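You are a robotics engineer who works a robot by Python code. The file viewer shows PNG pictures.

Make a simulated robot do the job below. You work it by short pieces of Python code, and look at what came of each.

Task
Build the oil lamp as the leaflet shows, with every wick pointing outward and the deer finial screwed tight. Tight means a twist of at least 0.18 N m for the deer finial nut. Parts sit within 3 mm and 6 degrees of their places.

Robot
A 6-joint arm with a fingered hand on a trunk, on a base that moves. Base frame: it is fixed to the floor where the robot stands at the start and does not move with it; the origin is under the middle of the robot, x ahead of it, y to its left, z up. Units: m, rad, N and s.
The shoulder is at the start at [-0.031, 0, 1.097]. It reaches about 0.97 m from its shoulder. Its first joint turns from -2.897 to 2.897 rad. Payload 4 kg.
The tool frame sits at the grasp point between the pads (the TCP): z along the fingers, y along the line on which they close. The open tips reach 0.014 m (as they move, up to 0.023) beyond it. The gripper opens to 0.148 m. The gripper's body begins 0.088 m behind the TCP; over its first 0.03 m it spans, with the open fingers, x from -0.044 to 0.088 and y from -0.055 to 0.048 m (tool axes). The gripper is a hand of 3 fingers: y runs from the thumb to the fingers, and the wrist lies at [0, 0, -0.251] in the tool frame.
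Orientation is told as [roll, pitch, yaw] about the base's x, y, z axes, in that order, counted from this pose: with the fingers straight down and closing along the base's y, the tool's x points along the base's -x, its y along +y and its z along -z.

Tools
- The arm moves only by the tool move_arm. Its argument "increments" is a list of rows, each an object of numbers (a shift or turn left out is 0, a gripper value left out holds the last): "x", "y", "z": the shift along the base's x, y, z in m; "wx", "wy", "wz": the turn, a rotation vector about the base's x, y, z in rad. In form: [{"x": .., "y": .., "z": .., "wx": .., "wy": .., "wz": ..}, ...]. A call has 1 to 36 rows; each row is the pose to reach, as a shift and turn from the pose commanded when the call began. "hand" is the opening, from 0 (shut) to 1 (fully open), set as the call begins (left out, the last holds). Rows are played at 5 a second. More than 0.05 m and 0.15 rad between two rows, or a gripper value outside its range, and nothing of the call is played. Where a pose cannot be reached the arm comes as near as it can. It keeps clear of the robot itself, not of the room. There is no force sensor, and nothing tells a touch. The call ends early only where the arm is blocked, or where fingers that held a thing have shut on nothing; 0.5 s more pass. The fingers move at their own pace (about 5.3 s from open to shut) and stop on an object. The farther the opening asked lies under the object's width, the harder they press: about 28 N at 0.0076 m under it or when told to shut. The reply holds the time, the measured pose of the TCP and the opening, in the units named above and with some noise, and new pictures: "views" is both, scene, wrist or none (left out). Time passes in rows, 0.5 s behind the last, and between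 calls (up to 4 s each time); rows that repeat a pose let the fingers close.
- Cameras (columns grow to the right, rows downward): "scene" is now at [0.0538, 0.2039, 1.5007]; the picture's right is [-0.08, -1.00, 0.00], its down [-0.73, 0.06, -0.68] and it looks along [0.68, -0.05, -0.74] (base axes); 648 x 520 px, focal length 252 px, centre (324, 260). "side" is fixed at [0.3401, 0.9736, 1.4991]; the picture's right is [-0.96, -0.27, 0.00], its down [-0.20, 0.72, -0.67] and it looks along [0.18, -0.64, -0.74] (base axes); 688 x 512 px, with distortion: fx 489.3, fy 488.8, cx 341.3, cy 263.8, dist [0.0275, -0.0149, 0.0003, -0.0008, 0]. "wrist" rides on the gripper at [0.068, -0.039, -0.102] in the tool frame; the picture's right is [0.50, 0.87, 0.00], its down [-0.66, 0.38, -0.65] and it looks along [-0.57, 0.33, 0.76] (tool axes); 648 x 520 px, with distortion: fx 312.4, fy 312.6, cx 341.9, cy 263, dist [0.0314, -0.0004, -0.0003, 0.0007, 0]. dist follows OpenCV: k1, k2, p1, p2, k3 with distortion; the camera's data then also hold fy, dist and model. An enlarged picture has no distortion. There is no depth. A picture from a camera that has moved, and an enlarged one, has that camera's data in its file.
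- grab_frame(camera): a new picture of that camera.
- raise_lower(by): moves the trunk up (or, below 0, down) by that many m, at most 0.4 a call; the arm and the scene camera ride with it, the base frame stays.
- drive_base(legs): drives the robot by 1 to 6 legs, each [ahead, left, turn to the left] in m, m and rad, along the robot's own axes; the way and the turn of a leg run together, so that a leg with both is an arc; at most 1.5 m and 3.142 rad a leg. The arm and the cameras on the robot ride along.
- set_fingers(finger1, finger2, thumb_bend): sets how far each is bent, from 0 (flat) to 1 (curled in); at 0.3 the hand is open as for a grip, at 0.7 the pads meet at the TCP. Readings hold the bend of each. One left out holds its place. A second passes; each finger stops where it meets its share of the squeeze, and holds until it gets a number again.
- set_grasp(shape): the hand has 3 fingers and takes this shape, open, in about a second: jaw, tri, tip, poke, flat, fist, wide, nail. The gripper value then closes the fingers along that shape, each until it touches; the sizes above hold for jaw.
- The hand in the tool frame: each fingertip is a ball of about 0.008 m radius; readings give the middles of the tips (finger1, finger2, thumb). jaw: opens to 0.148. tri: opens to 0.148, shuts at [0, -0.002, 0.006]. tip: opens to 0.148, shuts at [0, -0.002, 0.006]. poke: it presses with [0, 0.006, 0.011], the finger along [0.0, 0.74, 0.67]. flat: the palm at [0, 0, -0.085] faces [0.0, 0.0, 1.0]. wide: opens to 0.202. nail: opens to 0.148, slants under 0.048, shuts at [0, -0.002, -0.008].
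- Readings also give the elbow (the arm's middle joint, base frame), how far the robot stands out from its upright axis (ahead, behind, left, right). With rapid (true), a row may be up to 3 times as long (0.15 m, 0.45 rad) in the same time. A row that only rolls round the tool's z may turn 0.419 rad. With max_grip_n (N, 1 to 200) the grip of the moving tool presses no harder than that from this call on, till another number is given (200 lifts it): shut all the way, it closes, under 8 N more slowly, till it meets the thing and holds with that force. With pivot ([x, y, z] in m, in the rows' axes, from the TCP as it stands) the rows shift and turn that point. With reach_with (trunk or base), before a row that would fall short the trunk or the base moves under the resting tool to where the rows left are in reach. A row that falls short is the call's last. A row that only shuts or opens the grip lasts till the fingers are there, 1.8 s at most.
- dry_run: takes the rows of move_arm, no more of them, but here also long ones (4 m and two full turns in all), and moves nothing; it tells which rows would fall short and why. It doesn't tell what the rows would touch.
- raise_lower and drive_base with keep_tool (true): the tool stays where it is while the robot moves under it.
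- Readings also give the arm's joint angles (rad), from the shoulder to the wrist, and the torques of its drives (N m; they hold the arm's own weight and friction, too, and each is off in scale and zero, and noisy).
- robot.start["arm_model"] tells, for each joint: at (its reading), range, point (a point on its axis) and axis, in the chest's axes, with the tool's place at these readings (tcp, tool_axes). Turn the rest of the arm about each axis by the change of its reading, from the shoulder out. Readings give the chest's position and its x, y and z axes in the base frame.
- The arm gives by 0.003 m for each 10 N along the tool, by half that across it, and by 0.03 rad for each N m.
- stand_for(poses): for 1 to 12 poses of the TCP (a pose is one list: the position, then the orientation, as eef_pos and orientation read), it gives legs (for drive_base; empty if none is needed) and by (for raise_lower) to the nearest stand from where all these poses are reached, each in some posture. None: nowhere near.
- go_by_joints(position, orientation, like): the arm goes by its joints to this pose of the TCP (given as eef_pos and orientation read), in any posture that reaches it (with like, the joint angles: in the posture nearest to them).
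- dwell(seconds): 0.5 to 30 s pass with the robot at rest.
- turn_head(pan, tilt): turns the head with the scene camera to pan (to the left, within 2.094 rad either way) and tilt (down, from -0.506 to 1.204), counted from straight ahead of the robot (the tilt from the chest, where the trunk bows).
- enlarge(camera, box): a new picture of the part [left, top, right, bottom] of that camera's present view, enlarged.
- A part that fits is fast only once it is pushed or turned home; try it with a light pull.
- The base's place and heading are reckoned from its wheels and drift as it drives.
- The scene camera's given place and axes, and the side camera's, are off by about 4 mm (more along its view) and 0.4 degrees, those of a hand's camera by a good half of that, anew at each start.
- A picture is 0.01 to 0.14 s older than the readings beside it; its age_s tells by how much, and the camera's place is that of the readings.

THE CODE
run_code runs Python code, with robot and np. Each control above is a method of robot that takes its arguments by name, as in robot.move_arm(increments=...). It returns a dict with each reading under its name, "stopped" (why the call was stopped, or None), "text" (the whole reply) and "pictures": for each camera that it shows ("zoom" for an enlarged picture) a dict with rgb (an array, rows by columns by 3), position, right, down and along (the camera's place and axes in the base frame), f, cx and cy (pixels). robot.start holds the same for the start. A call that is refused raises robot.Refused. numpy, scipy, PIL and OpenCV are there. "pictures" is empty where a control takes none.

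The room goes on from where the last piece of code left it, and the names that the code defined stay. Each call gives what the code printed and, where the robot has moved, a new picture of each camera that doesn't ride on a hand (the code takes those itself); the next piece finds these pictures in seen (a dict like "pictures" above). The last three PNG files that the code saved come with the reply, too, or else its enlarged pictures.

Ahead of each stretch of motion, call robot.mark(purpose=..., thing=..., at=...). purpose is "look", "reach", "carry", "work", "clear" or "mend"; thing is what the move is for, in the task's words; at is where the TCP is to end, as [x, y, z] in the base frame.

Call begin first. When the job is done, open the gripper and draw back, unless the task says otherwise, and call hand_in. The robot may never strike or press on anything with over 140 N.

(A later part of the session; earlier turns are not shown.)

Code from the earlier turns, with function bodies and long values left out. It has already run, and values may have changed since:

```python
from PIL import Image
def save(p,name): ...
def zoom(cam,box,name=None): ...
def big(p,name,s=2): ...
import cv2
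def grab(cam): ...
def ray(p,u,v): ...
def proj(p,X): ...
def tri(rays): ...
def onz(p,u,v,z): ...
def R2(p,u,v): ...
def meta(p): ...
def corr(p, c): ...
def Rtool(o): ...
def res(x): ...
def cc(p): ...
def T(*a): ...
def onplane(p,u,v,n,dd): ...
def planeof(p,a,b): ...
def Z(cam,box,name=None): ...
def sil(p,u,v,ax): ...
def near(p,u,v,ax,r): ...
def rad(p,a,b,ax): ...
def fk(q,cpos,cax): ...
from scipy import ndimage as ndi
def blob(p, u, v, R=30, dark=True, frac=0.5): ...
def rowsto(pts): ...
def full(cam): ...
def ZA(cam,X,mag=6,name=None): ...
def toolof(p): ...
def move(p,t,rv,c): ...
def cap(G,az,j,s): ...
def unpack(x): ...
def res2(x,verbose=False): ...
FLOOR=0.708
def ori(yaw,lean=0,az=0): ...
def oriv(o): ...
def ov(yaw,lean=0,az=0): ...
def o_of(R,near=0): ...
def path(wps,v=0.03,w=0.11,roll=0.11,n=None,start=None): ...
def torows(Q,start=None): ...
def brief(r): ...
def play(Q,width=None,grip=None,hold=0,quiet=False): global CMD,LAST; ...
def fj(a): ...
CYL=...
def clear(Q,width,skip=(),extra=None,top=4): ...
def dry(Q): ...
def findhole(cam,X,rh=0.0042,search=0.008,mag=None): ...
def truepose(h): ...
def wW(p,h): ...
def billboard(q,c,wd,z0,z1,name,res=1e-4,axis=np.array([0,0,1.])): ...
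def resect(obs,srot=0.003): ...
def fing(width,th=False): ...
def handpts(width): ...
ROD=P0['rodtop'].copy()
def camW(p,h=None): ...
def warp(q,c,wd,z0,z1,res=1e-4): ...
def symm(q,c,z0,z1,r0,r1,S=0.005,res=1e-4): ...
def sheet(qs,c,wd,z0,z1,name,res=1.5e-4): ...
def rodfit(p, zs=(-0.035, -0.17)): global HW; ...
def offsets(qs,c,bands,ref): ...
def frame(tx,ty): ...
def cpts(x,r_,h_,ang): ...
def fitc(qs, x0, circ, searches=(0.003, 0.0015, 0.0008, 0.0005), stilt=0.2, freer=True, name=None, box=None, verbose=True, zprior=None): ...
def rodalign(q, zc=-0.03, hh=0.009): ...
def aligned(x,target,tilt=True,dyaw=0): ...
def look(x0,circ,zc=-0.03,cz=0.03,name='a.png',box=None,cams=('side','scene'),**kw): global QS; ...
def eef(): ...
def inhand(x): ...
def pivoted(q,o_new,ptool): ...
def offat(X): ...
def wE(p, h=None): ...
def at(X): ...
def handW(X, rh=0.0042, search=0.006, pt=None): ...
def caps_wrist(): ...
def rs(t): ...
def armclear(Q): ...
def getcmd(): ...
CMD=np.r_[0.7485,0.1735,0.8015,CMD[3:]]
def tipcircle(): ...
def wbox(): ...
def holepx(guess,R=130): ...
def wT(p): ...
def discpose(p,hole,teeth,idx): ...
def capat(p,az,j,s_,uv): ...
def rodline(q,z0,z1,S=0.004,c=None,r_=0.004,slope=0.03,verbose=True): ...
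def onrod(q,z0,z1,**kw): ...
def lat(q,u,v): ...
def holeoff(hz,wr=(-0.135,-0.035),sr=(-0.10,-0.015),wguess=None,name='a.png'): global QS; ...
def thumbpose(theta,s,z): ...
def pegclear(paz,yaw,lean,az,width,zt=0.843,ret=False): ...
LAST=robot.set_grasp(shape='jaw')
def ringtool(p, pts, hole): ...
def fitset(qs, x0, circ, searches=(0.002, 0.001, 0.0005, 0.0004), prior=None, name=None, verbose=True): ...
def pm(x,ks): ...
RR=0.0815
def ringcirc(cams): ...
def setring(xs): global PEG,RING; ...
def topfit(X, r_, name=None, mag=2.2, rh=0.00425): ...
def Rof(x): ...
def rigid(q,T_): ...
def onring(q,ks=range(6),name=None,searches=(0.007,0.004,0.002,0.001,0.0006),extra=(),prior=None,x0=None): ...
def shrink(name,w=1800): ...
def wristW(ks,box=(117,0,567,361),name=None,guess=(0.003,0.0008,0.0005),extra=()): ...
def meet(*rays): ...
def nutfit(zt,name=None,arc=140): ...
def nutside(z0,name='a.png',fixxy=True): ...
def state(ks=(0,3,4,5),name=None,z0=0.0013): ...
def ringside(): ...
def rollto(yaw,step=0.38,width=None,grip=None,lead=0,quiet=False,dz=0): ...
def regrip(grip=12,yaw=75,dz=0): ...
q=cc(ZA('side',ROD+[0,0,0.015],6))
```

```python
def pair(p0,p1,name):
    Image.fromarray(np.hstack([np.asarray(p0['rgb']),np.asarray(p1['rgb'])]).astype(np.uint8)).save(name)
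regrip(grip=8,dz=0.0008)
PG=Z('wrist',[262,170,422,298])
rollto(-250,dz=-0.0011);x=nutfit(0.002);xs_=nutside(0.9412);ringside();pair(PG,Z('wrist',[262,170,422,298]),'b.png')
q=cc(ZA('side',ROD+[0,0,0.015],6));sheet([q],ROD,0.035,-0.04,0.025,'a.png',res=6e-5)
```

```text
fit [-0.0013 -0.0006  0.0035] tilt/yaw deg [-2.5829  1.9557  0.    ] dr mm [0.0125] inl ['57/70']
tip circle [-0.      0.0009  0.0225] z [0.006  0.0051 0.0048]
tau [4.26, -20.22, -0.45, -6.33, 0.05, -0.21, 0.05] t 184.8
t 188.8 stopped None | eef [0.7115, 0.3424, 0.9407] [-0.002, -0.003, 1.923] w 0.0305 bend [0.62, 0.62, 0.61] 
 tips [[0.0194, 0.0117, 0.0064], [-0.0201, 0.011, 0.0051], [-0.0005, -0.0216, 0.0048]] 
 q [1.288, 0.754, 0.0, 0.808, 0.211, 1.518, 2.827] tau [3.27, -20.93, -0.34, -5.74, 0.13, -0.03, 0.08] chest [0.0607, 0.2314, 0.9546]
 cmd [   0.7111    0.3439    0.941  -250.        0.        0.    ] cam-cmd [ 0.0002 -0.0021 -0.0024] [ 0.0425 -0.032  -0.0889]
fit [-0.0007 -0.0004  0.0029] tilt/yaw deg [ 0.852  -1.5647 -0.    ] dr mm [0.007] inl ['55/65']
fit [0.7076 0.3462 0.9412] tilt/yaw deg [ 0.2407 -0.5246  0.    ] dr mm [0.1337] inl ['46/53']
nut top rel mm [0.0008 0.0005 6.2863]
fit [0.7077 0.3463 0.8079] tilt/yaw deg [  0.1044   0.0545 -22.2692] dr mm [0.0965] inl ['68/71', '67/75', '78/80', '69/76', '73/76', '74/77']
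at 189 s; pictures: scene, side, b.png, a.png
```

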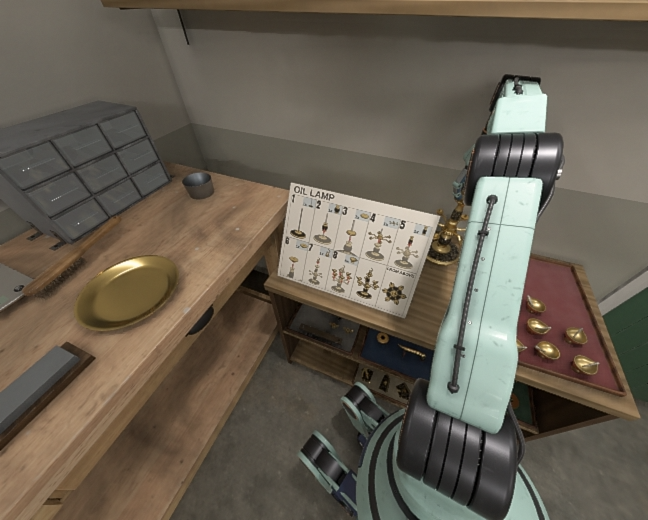

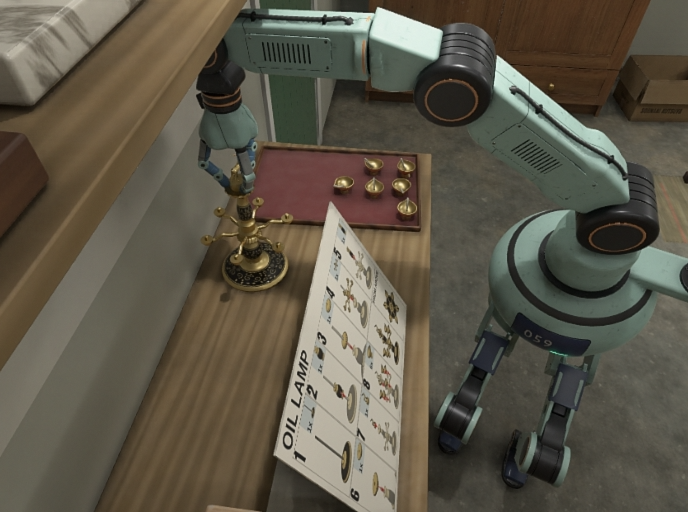

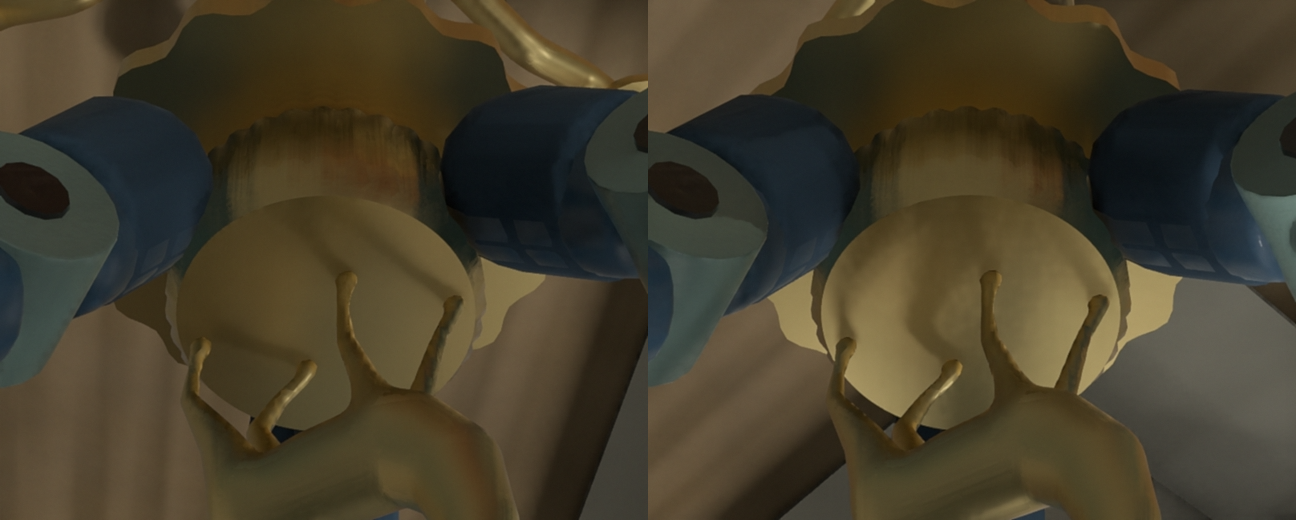

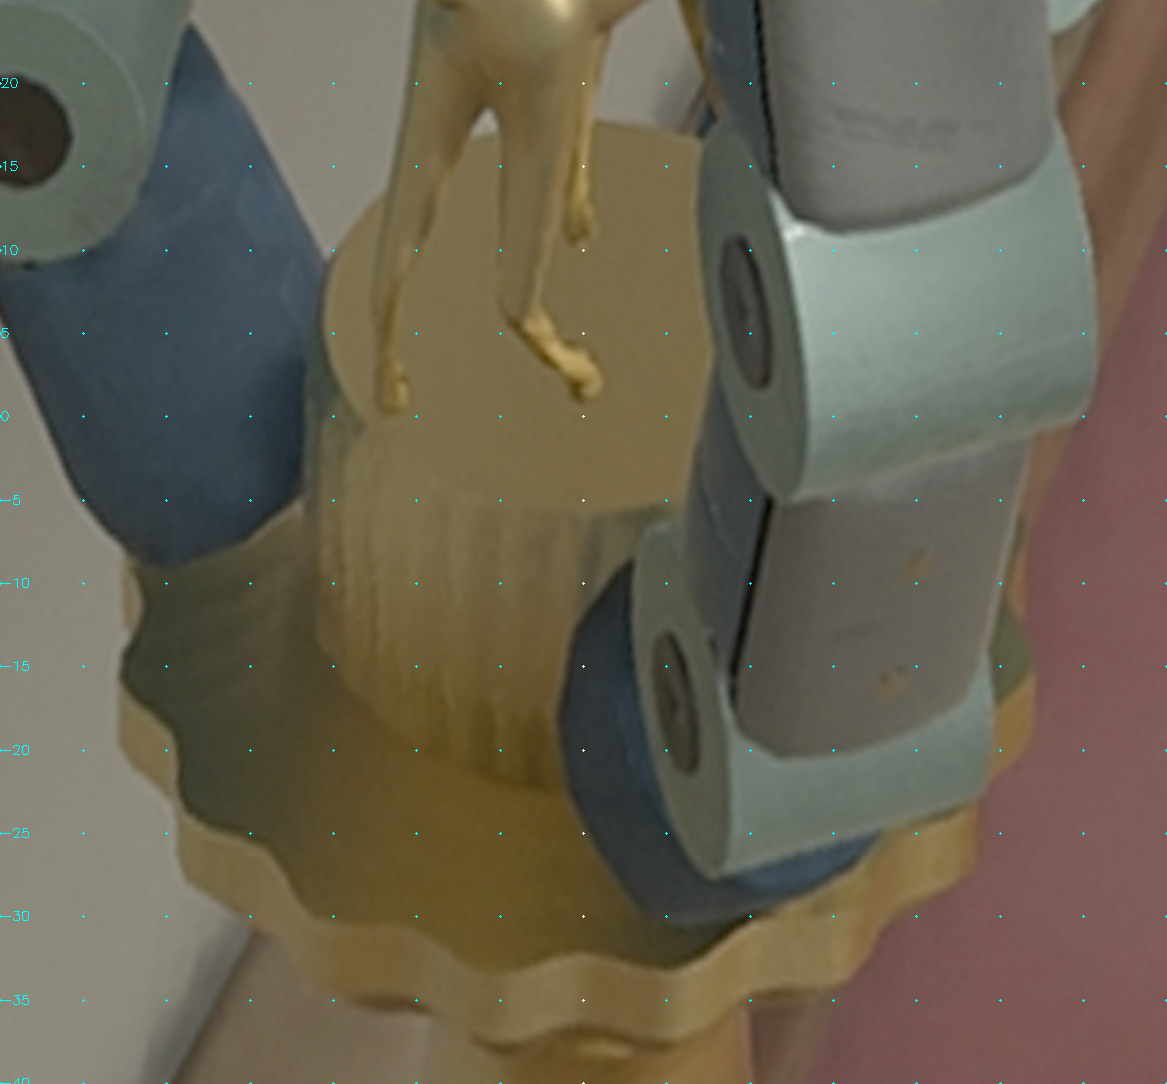

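```python
regrip(grip=8,dz=0.0004)
PG=Z('wrist',[262,170,422,298])
for y_ in (-33,-142,-250):
    rollto(y_,dz=-0.00037);xr=ringside()
    if LAST['joint torques'][-1]>0.15 or abs(xr[5]-RING[5])>0.005: break
xs_=nutside(0.9405);pair(PG,Z('wrist',[262,170,422,298]),'b.png')
```

```text
fit [-0.0008  0.0003  0.0002] tilt/yaw deg [-0.1209  0.0099  0.    ] dr mm [-0.0089] inl ['72/76']
tip circle [0.0003 0.0002 0.0223] z [0.0066 0.0063 0.0057]
tau [4.13, -20.46, -0.4, -6.34, 0.12, -0.1, 0.05] t 194.6
t 196.4 stopped None | eef [0.7118, 0.3421, 0.9409] [0.002, 0.003, -0.579] w 0.0286 bend [0.62, 0.63, 0.62] 
 tips [[0.0197, 0.0113, 0.0066], [-0.0191, 0.0113, 0.0063], [0.0002, -0.0221, 0.0057]] 
 q [1.29, 0.759, 0.0, 0.799, 0.213, 1.525, -0.955] tau [4.61, -19.48, -0.48, -5.77, -0.02, -0.18, 0.04] chest [0.0605, 0.2315, 0.9546]
 cmd [  0.7111   0.3439   0.941  -33.       0.       0.    ] cam-cmd [-0.0013 -0.0014 -0.0016] [-0.1877  0.2379 -0.1941]
fit [0.7078 0.3463 0.8079] tilt/yaw deg [  0.1072   0.0545 -22.2721] dr mm [0.0955] inl ['67/70', '67/74', '78/80', '67/75', '73/76', '74/77']
t 198.2 stopped None | eef [0.7118, 0.3427, 0.9404] [-0.001, 0.002, -2.48] w 0.0283 bend [0.62, 0.62, 0.62] 
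 tips [[0.0193, 0.0111, 0.0063], [-0.0193, 0.0109, 0.0063], [0.0002, -0.0221, 0.0057]] 
 q [1.286, 0.759, 0.0, 0.801, 0.211, 1.522, 0.948] tau [3.94, -20.68, -0.57, -6.55, 0.21, -0.58, 0.06] chest [0.0603, 0.2314, 0.9546]
 cmd [   0.7111    0.3439    0.9407 -142.        0.        0.    ] cam-cmd [ 0.0001  0.0003 -0.0018] [-0.078  -0.0669 -0.1841]
fit [0.7078 0.3462 0.8079] tilt/yaw deg [  0.0985   0.056  -22.5244] dr mm [0.0949] inl ['64/70', '65/74', '78/80', '69/76', '73/76', '74/76']
t 200.0 stopped None | eef [0.7123, 0.3416, 0.9393] [-0.002, -0.001, 1.926] w 0.0294 bend [0.63, 0.62, 0.62] 
 tips [[0.0211, 0.0071, 0.0058], [-0.0193, 0.0109, 0.0063], [-0.0002, -0.0214, 0.0052]] 
 q [1.288, 0.757, 0.0, 0.803, 0.213, 1.517, 2.826] tau [4.39, -19.66, -0.34, -5.52, -0.05, 0.32, 0.24] chest [0.0608, 0.2315, 0.9546]
 cmd [   0.7111    0.3439    0.9403 -250.        0.        0.    ] cam-cmd [ 0.0026 -0.0001 -0.0017] [ 0.2649 -0.1555 -0.1772]
fit [0.7039 0.352  0.8116] tilt/yaw deg [ -3.1307  -2.2206 -20.437 ] dr mm [-0.0139] inl ['5/15', '9/29', '10/20', '3/13', '29/67', '5/14']
fit [0.7076 0.3462 0.9403] tilt/yaw deg [ 0.3447 -0.5518  0.    ] dr mm [0.1678] inl ['51/59']
nut top rel mm [-0.0001 -0.      5.3887]
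at 200 s; pictures: scene, side, a.png, b.png
```

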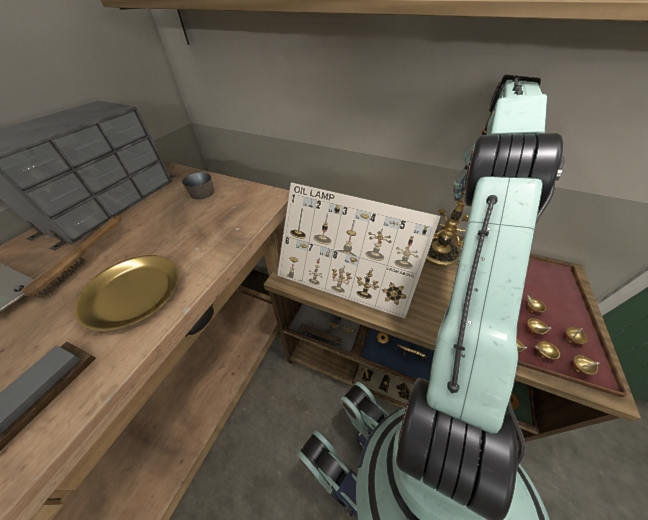

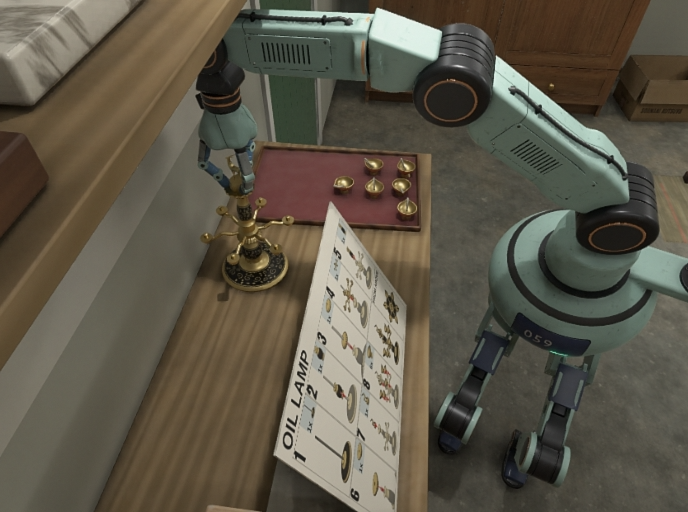

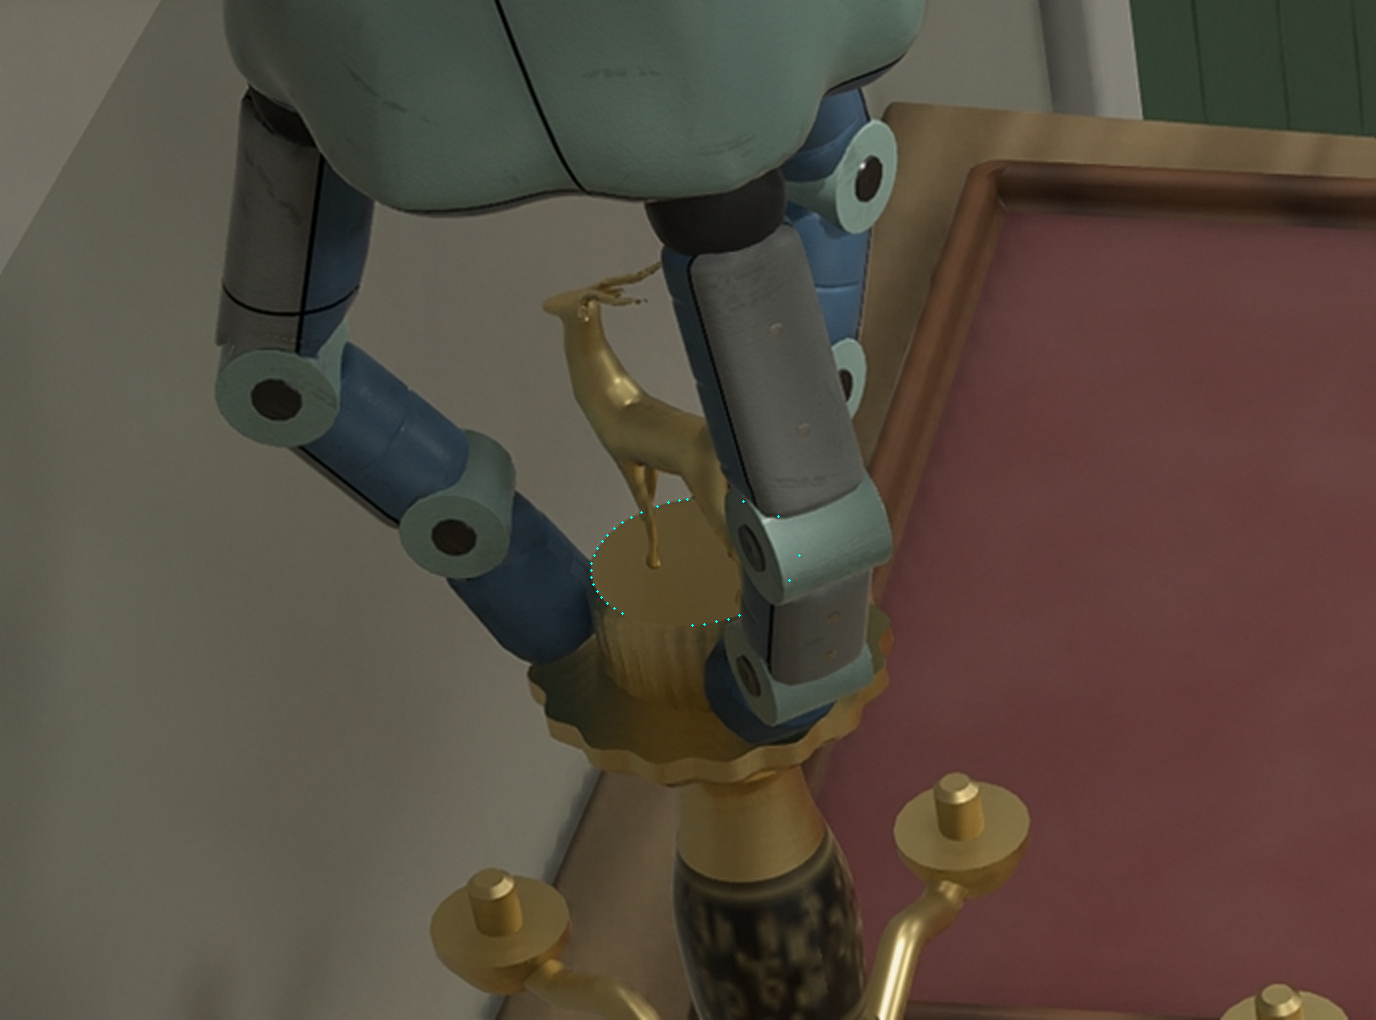

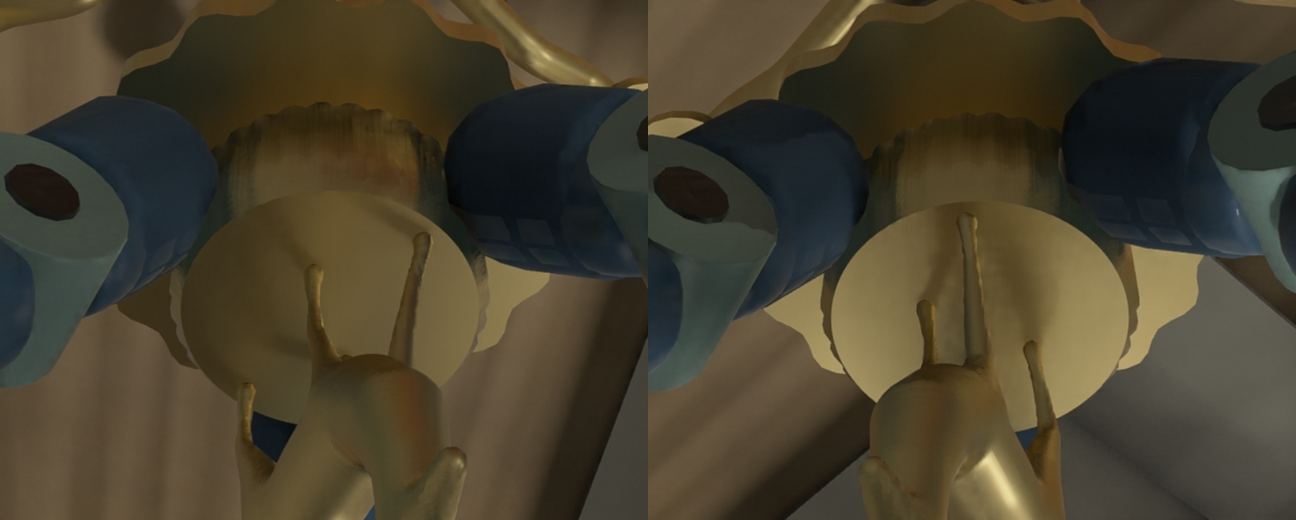

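```python
def ringscan(q,rng=np.arange(-30,30,1.0)):
    best=None
    im=cv2.GaussianBlur(np.asarray(q['rgb']).astype(np.float32),(0,0),1.2);G=np.hypot(*np.gradient(im,axis=(0,1))).sum(2);G=np.minimum(G,12);a=np.linspace(0,6.28,40)
    sc=[]
    for d in rng:
        P=np.vstack([RING[:3]+[RR*np.cos(np.radians(60*k+d)+RING[5]),RR*np.sin(np.radians(60*k+d)+RING[5]),0.0104]+np.c_[0.0119*np.cos(a),0.0119*np.sin(a),0*a] for k in range(6)]);uv=proj(q,P)-0.5
        sc.append(ndi.map_coordinates(G,[uv[:,1],uv[:,0]],order=1).mean())
    return rng[int(np.argmax(sc))]
def ringside(name=None):
    q=cc(ZA('side',ROD+[0,0,-0.11],5));d=ringscan(q)
    return fitset([q],RING+[0,0,0,0,0,np.radians(d)],ringcirc({k:(0,) for k in range(6)}),searches=(0.002,0.001,0.0005),name=name)
xr=ringside('a.png');ZA('side',ROD+[0,0,-0.14],5,'b.png')
r=robot.grab_frame(camera='wrist');print([k for k in r if k!='pictures']);print([robot.grab_frame(camera='wrist').get('joint torques') for i in range(3)])
```

```text
fit [0.7077 0.3463 0.8078] tilt/yaw deg [  0.0895   0.0555 -26.4878] dr mm [0.0934] inl ['65/70', '69/76', '77/81', '60/71', '73/75', '74/77']
['stopped', 'text', 'taken']
[None, None, None]
at 200 s; pictures: a.png, b.png
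```

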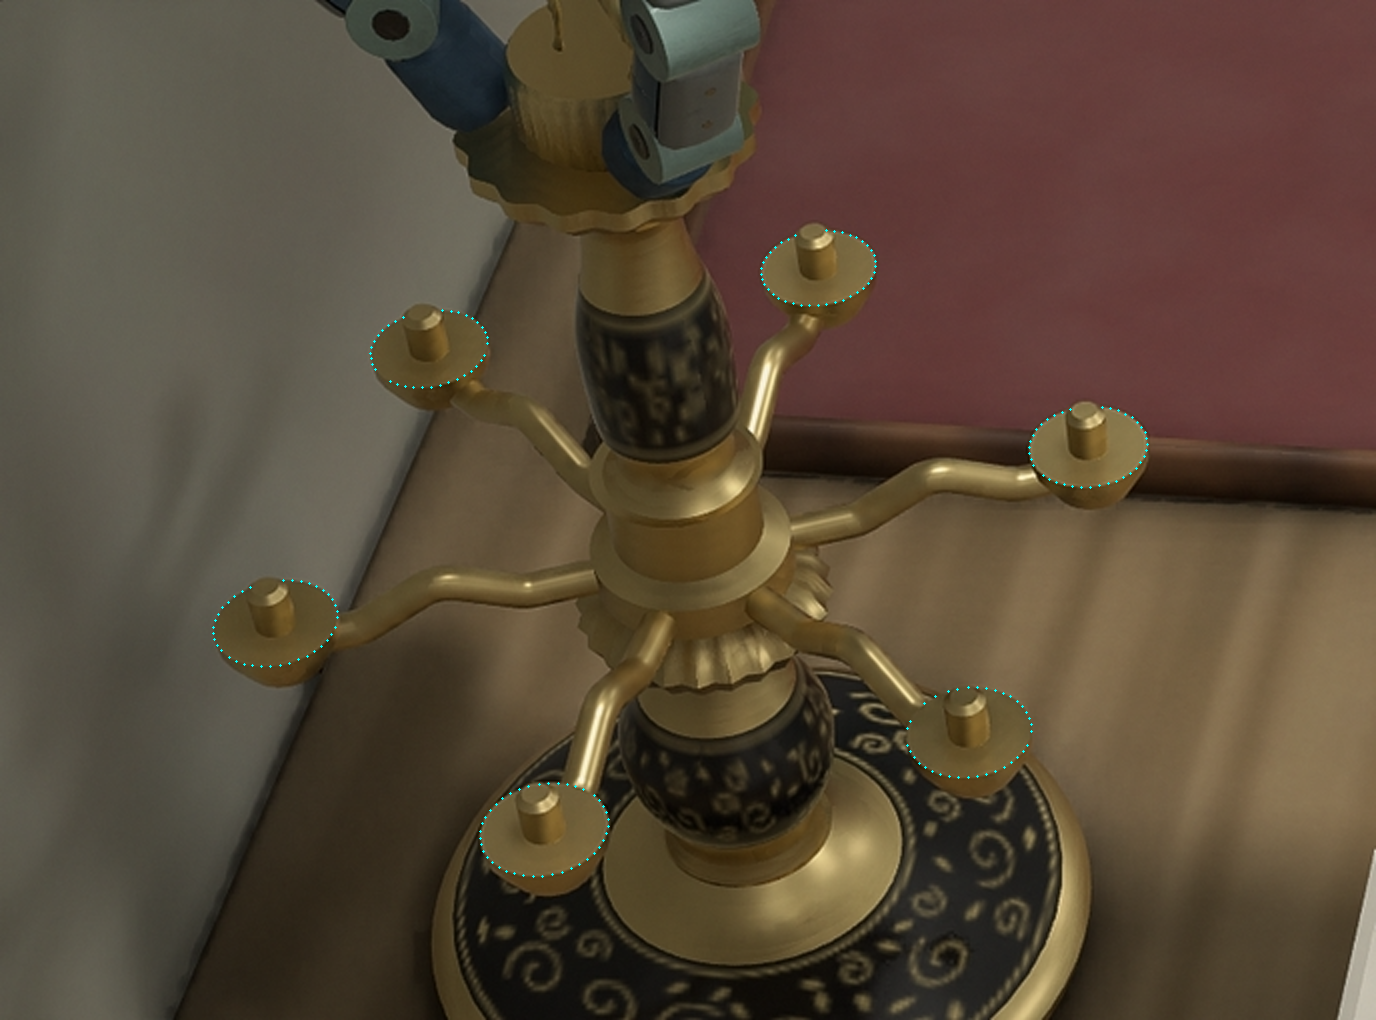

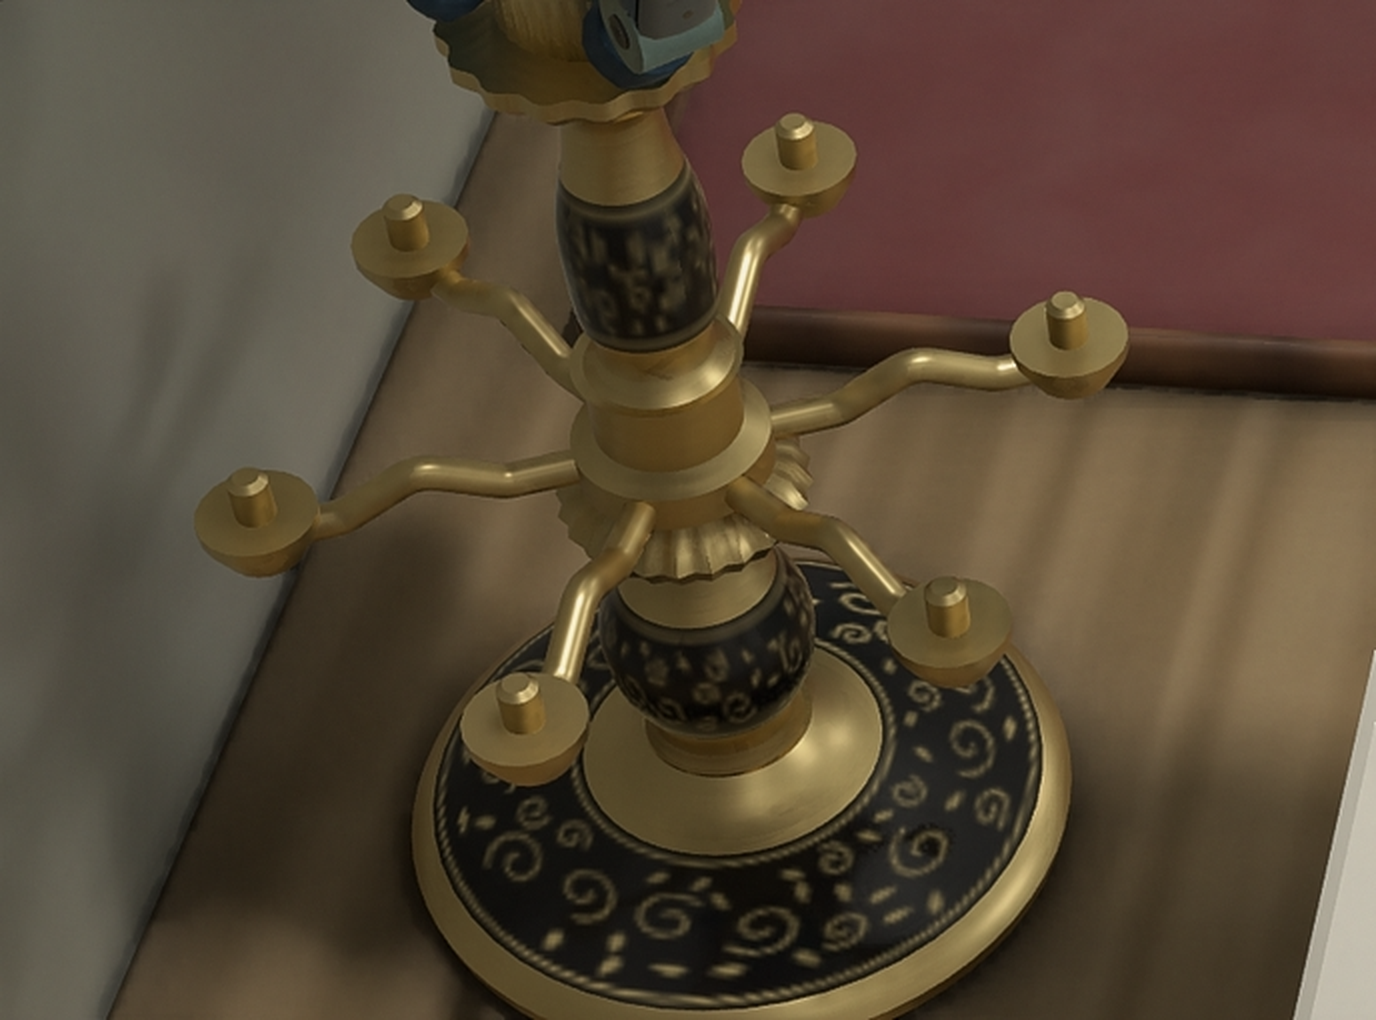

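```python
setring(xr)
regrip(grip=15,yaw=-175)
PG=Z('wrist',[262,170,422,298]);ZA('side',ROD+[0,0,0.015],6,'c.png')
rollto(-210,step=0.2);xr=ringside();tipcircle()
xs_=nutside(0.9403);pair(PG,Z('wrist',[262,170,422,298]),'b.png')
```

```text
fit [ 0.0001 -0.0004  0.0011] tilt/yaw deg [ 0.4399 -0.2834  0.    ] dr mm [-0.0057] inl ['45/60']
tip circle [-0.0016 -0.0003  0.0222] z [0.0065 0.0061 0.0056]
tau [5.07, -20.47, -0.42, -5.86, -0.23, -0.14, 0.02] t 204.2
t 205.7 stopped None | eef [0.711, 0.3443, 0.9388] [0.003, -0.004, 2.632] w 0.0288 bend [0.64, 0.63, 0.62] 
 tips [[0.0192, 0.005, 0.0053], [-0.0145, 0.0161, 0.005], [0.0001, -0.0213, 0.0046]] 
 q [1.285, 0.763, 0.0, 0.796, 0.208, 1.525, 2.122] tau [4.04, -20.65, -0.37, -6.2, 0.22, 0.14, 0.41] chest [0.0608, 0.2314, 0.9546]
 cmd [   0.7111    0.3439    0.9403 -210.        0.        0.    ] cam-cmd [ 0.0016  0.     -0.002 ] [0.832  0.2488 0.1057]
fit [0.7077 0.3463 0.8079] tilt/yaw deg [  0.1039   0.0661 -27.463 ] dr mm [0.092] inl ['66/70', '66/71', '75/81', '65/74', '73/76', '74/77']
tip circle [-0.0012 -0.0003  0.0211] z [0.0053 0.005  0.0046]
fit [0.7076 0.3462 0.9403] tilt/yaw deg [0.3387 0.1296 0.    ] dr mm [-0.0211] inl ['70/86']
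nut top rel mm [0.0121 0.0071 5.4199]
at 206 s; pictures: scene, side, c.png, a.png, b.png
```

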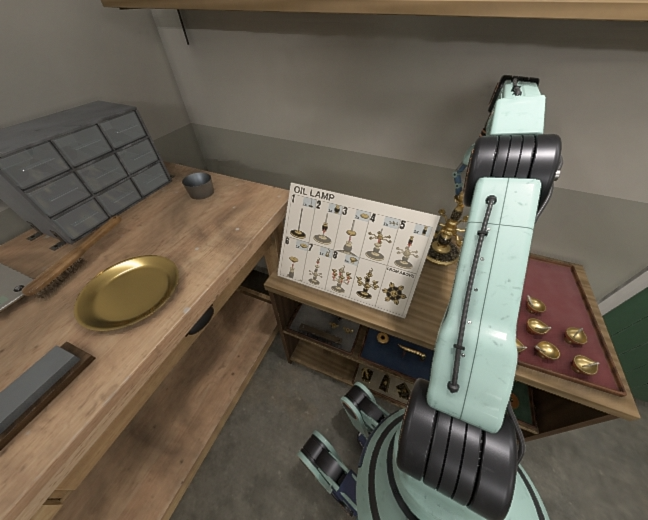

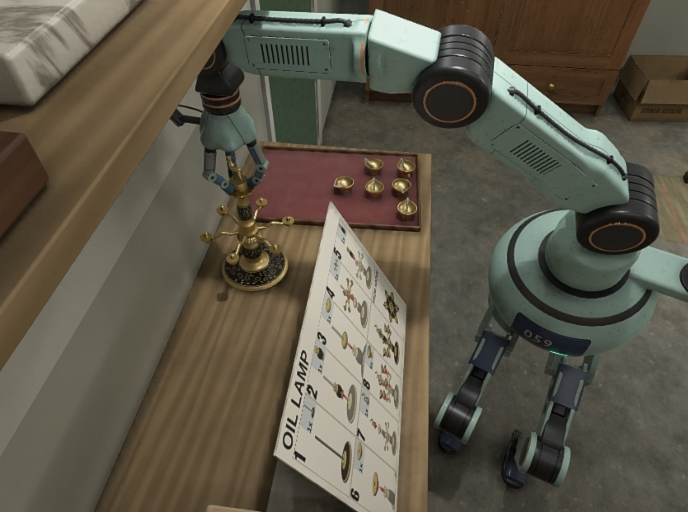

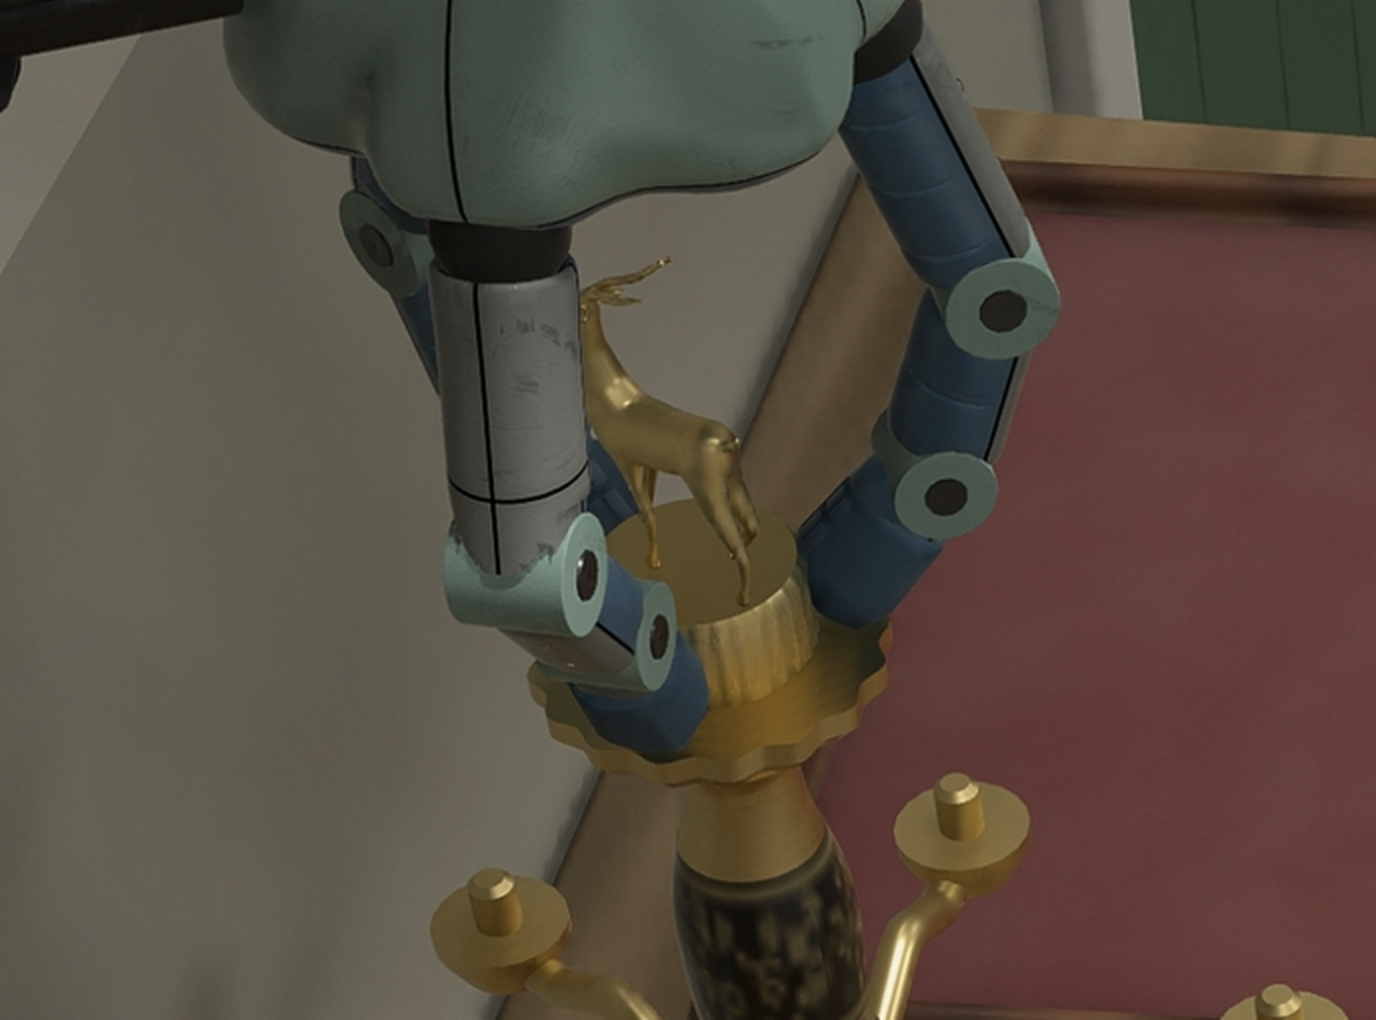

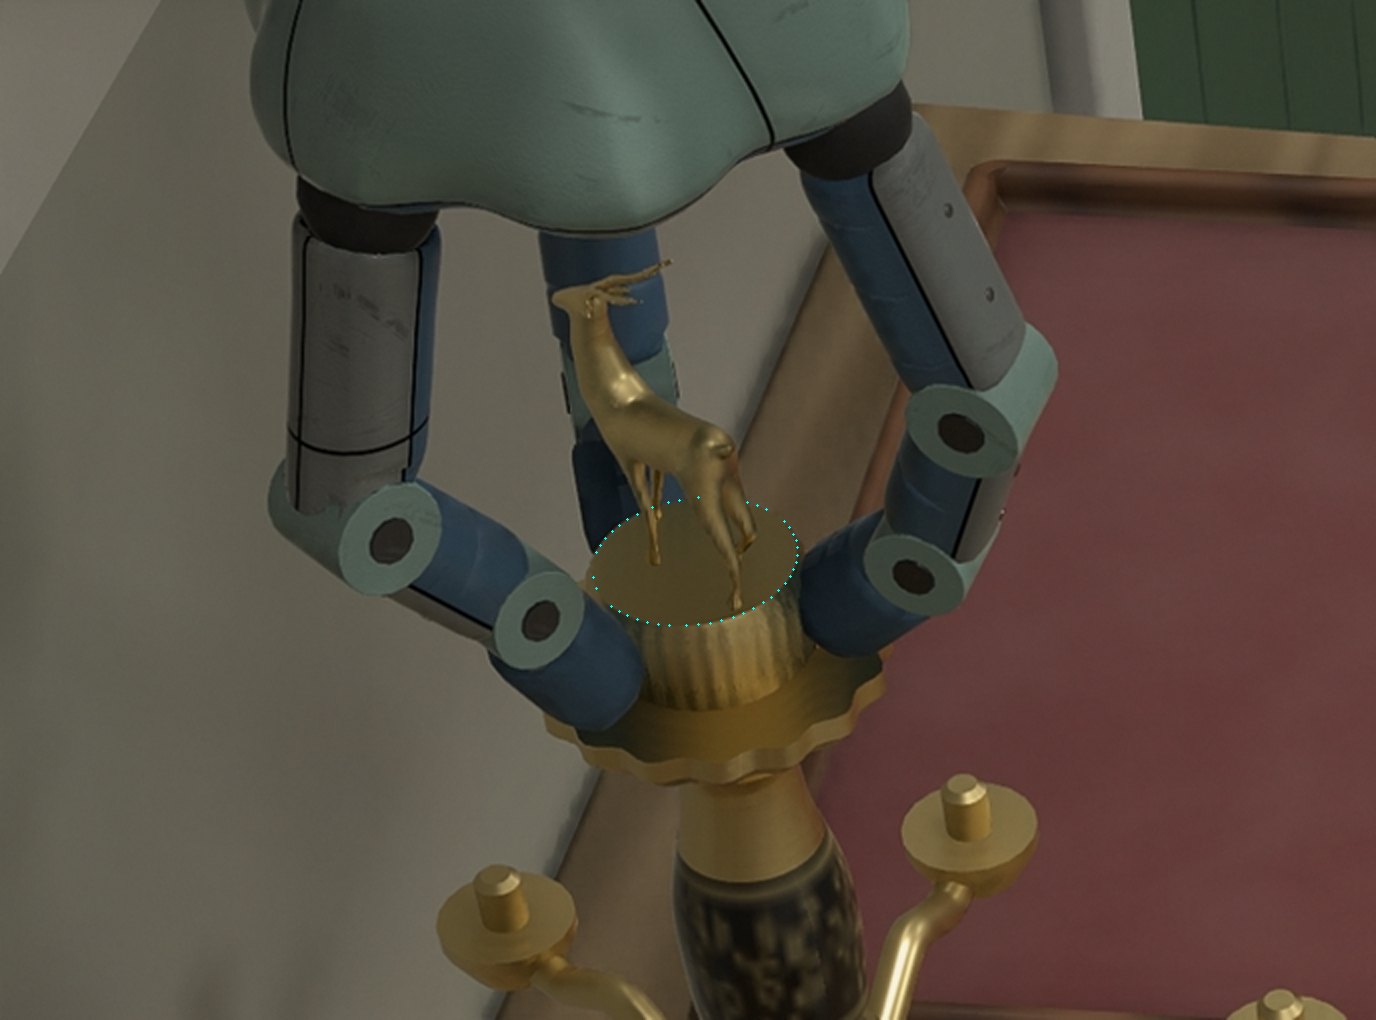

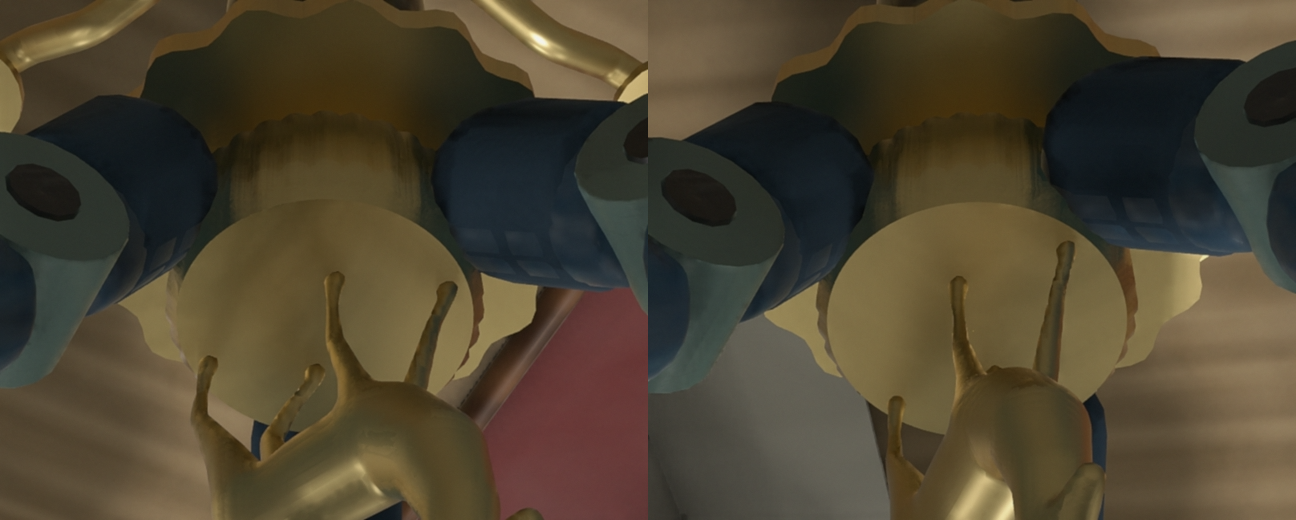

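```python
robot.mark(purpose='clear',thing='deer finial nut',at=list(map(float,CMD[:3])))
play([CMD],width=0.062);xr=ringside();setring(xr);print(PEG)
PD=ZA('side',ROD+[0,0,0.015],6,'c.png')
CUP={i:np.r_[CYL['c%d'%i][:2],FLOOR] for i in range(1,7)}
qs=[cc(ZA('side',CUP[1]+[0,0,0.015],6)),camW(ZA('scene',CUP[4]+[0,0,0.015],6)),cc(ZA('side',CUP[6]+[0,0,0.015],6))]
Image.fromarray(np.hstack([billboard(q,CUP[i],0.035,-0.02,0.06,None,1.2e-4) for q,i in zip(qs,(1,4,6))])).save('a.png')
Z('scene',[300,255,420,320][:2]+[420,351],'b.png')
```

```text
t 206.9 stopped None | eef [0.7112, 0.3439, 0.94] [0.003, 0.0, 2.623] w 0.0617 bend [0.53, 0.53, 0.53] 
 tips [[0.034, 0.0185, 0.0055], [-0.0331, 0.0193, 0.0067], [0.0004, -0.0395, 0.0059]] 
 q [1.285, 0.759, 0.0, 0.798, 0.206, 1.525, 2.131] tau [4.27, -19.58, -0.26, -5.69, 0.0, -0.06, 0.01] chest [0.0605, 0.2315, 0.9546]
 cmd [   0.7111    0.3439    0.9403 -210.        0.        0.    ] cam-cmd [ 0.0006 -0.0006 -0.0015] [ 0.2359 -0.023   0.1529]
fit [0.7078 0.3462 0.8078] tilt/yaw deg [  0.0972   0.0658 -27.4656] dr mm [0.094] inl ['66/70', '63/69', '74/81', '65/75', '73/76', '74/77']
[[0.7801 0.3087 0.8181]
 [0.7765 0.3901 0.818 ]
 [0.7042 0.4277 0.8181]
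 [0.6355 0.3838 0.8182]
 [0.6391 0.3024 0.8183]
 [0.7114 0.2648 0.8182]]
at 207 s; pictures: scene, side, c.png, a.png, b.png
```

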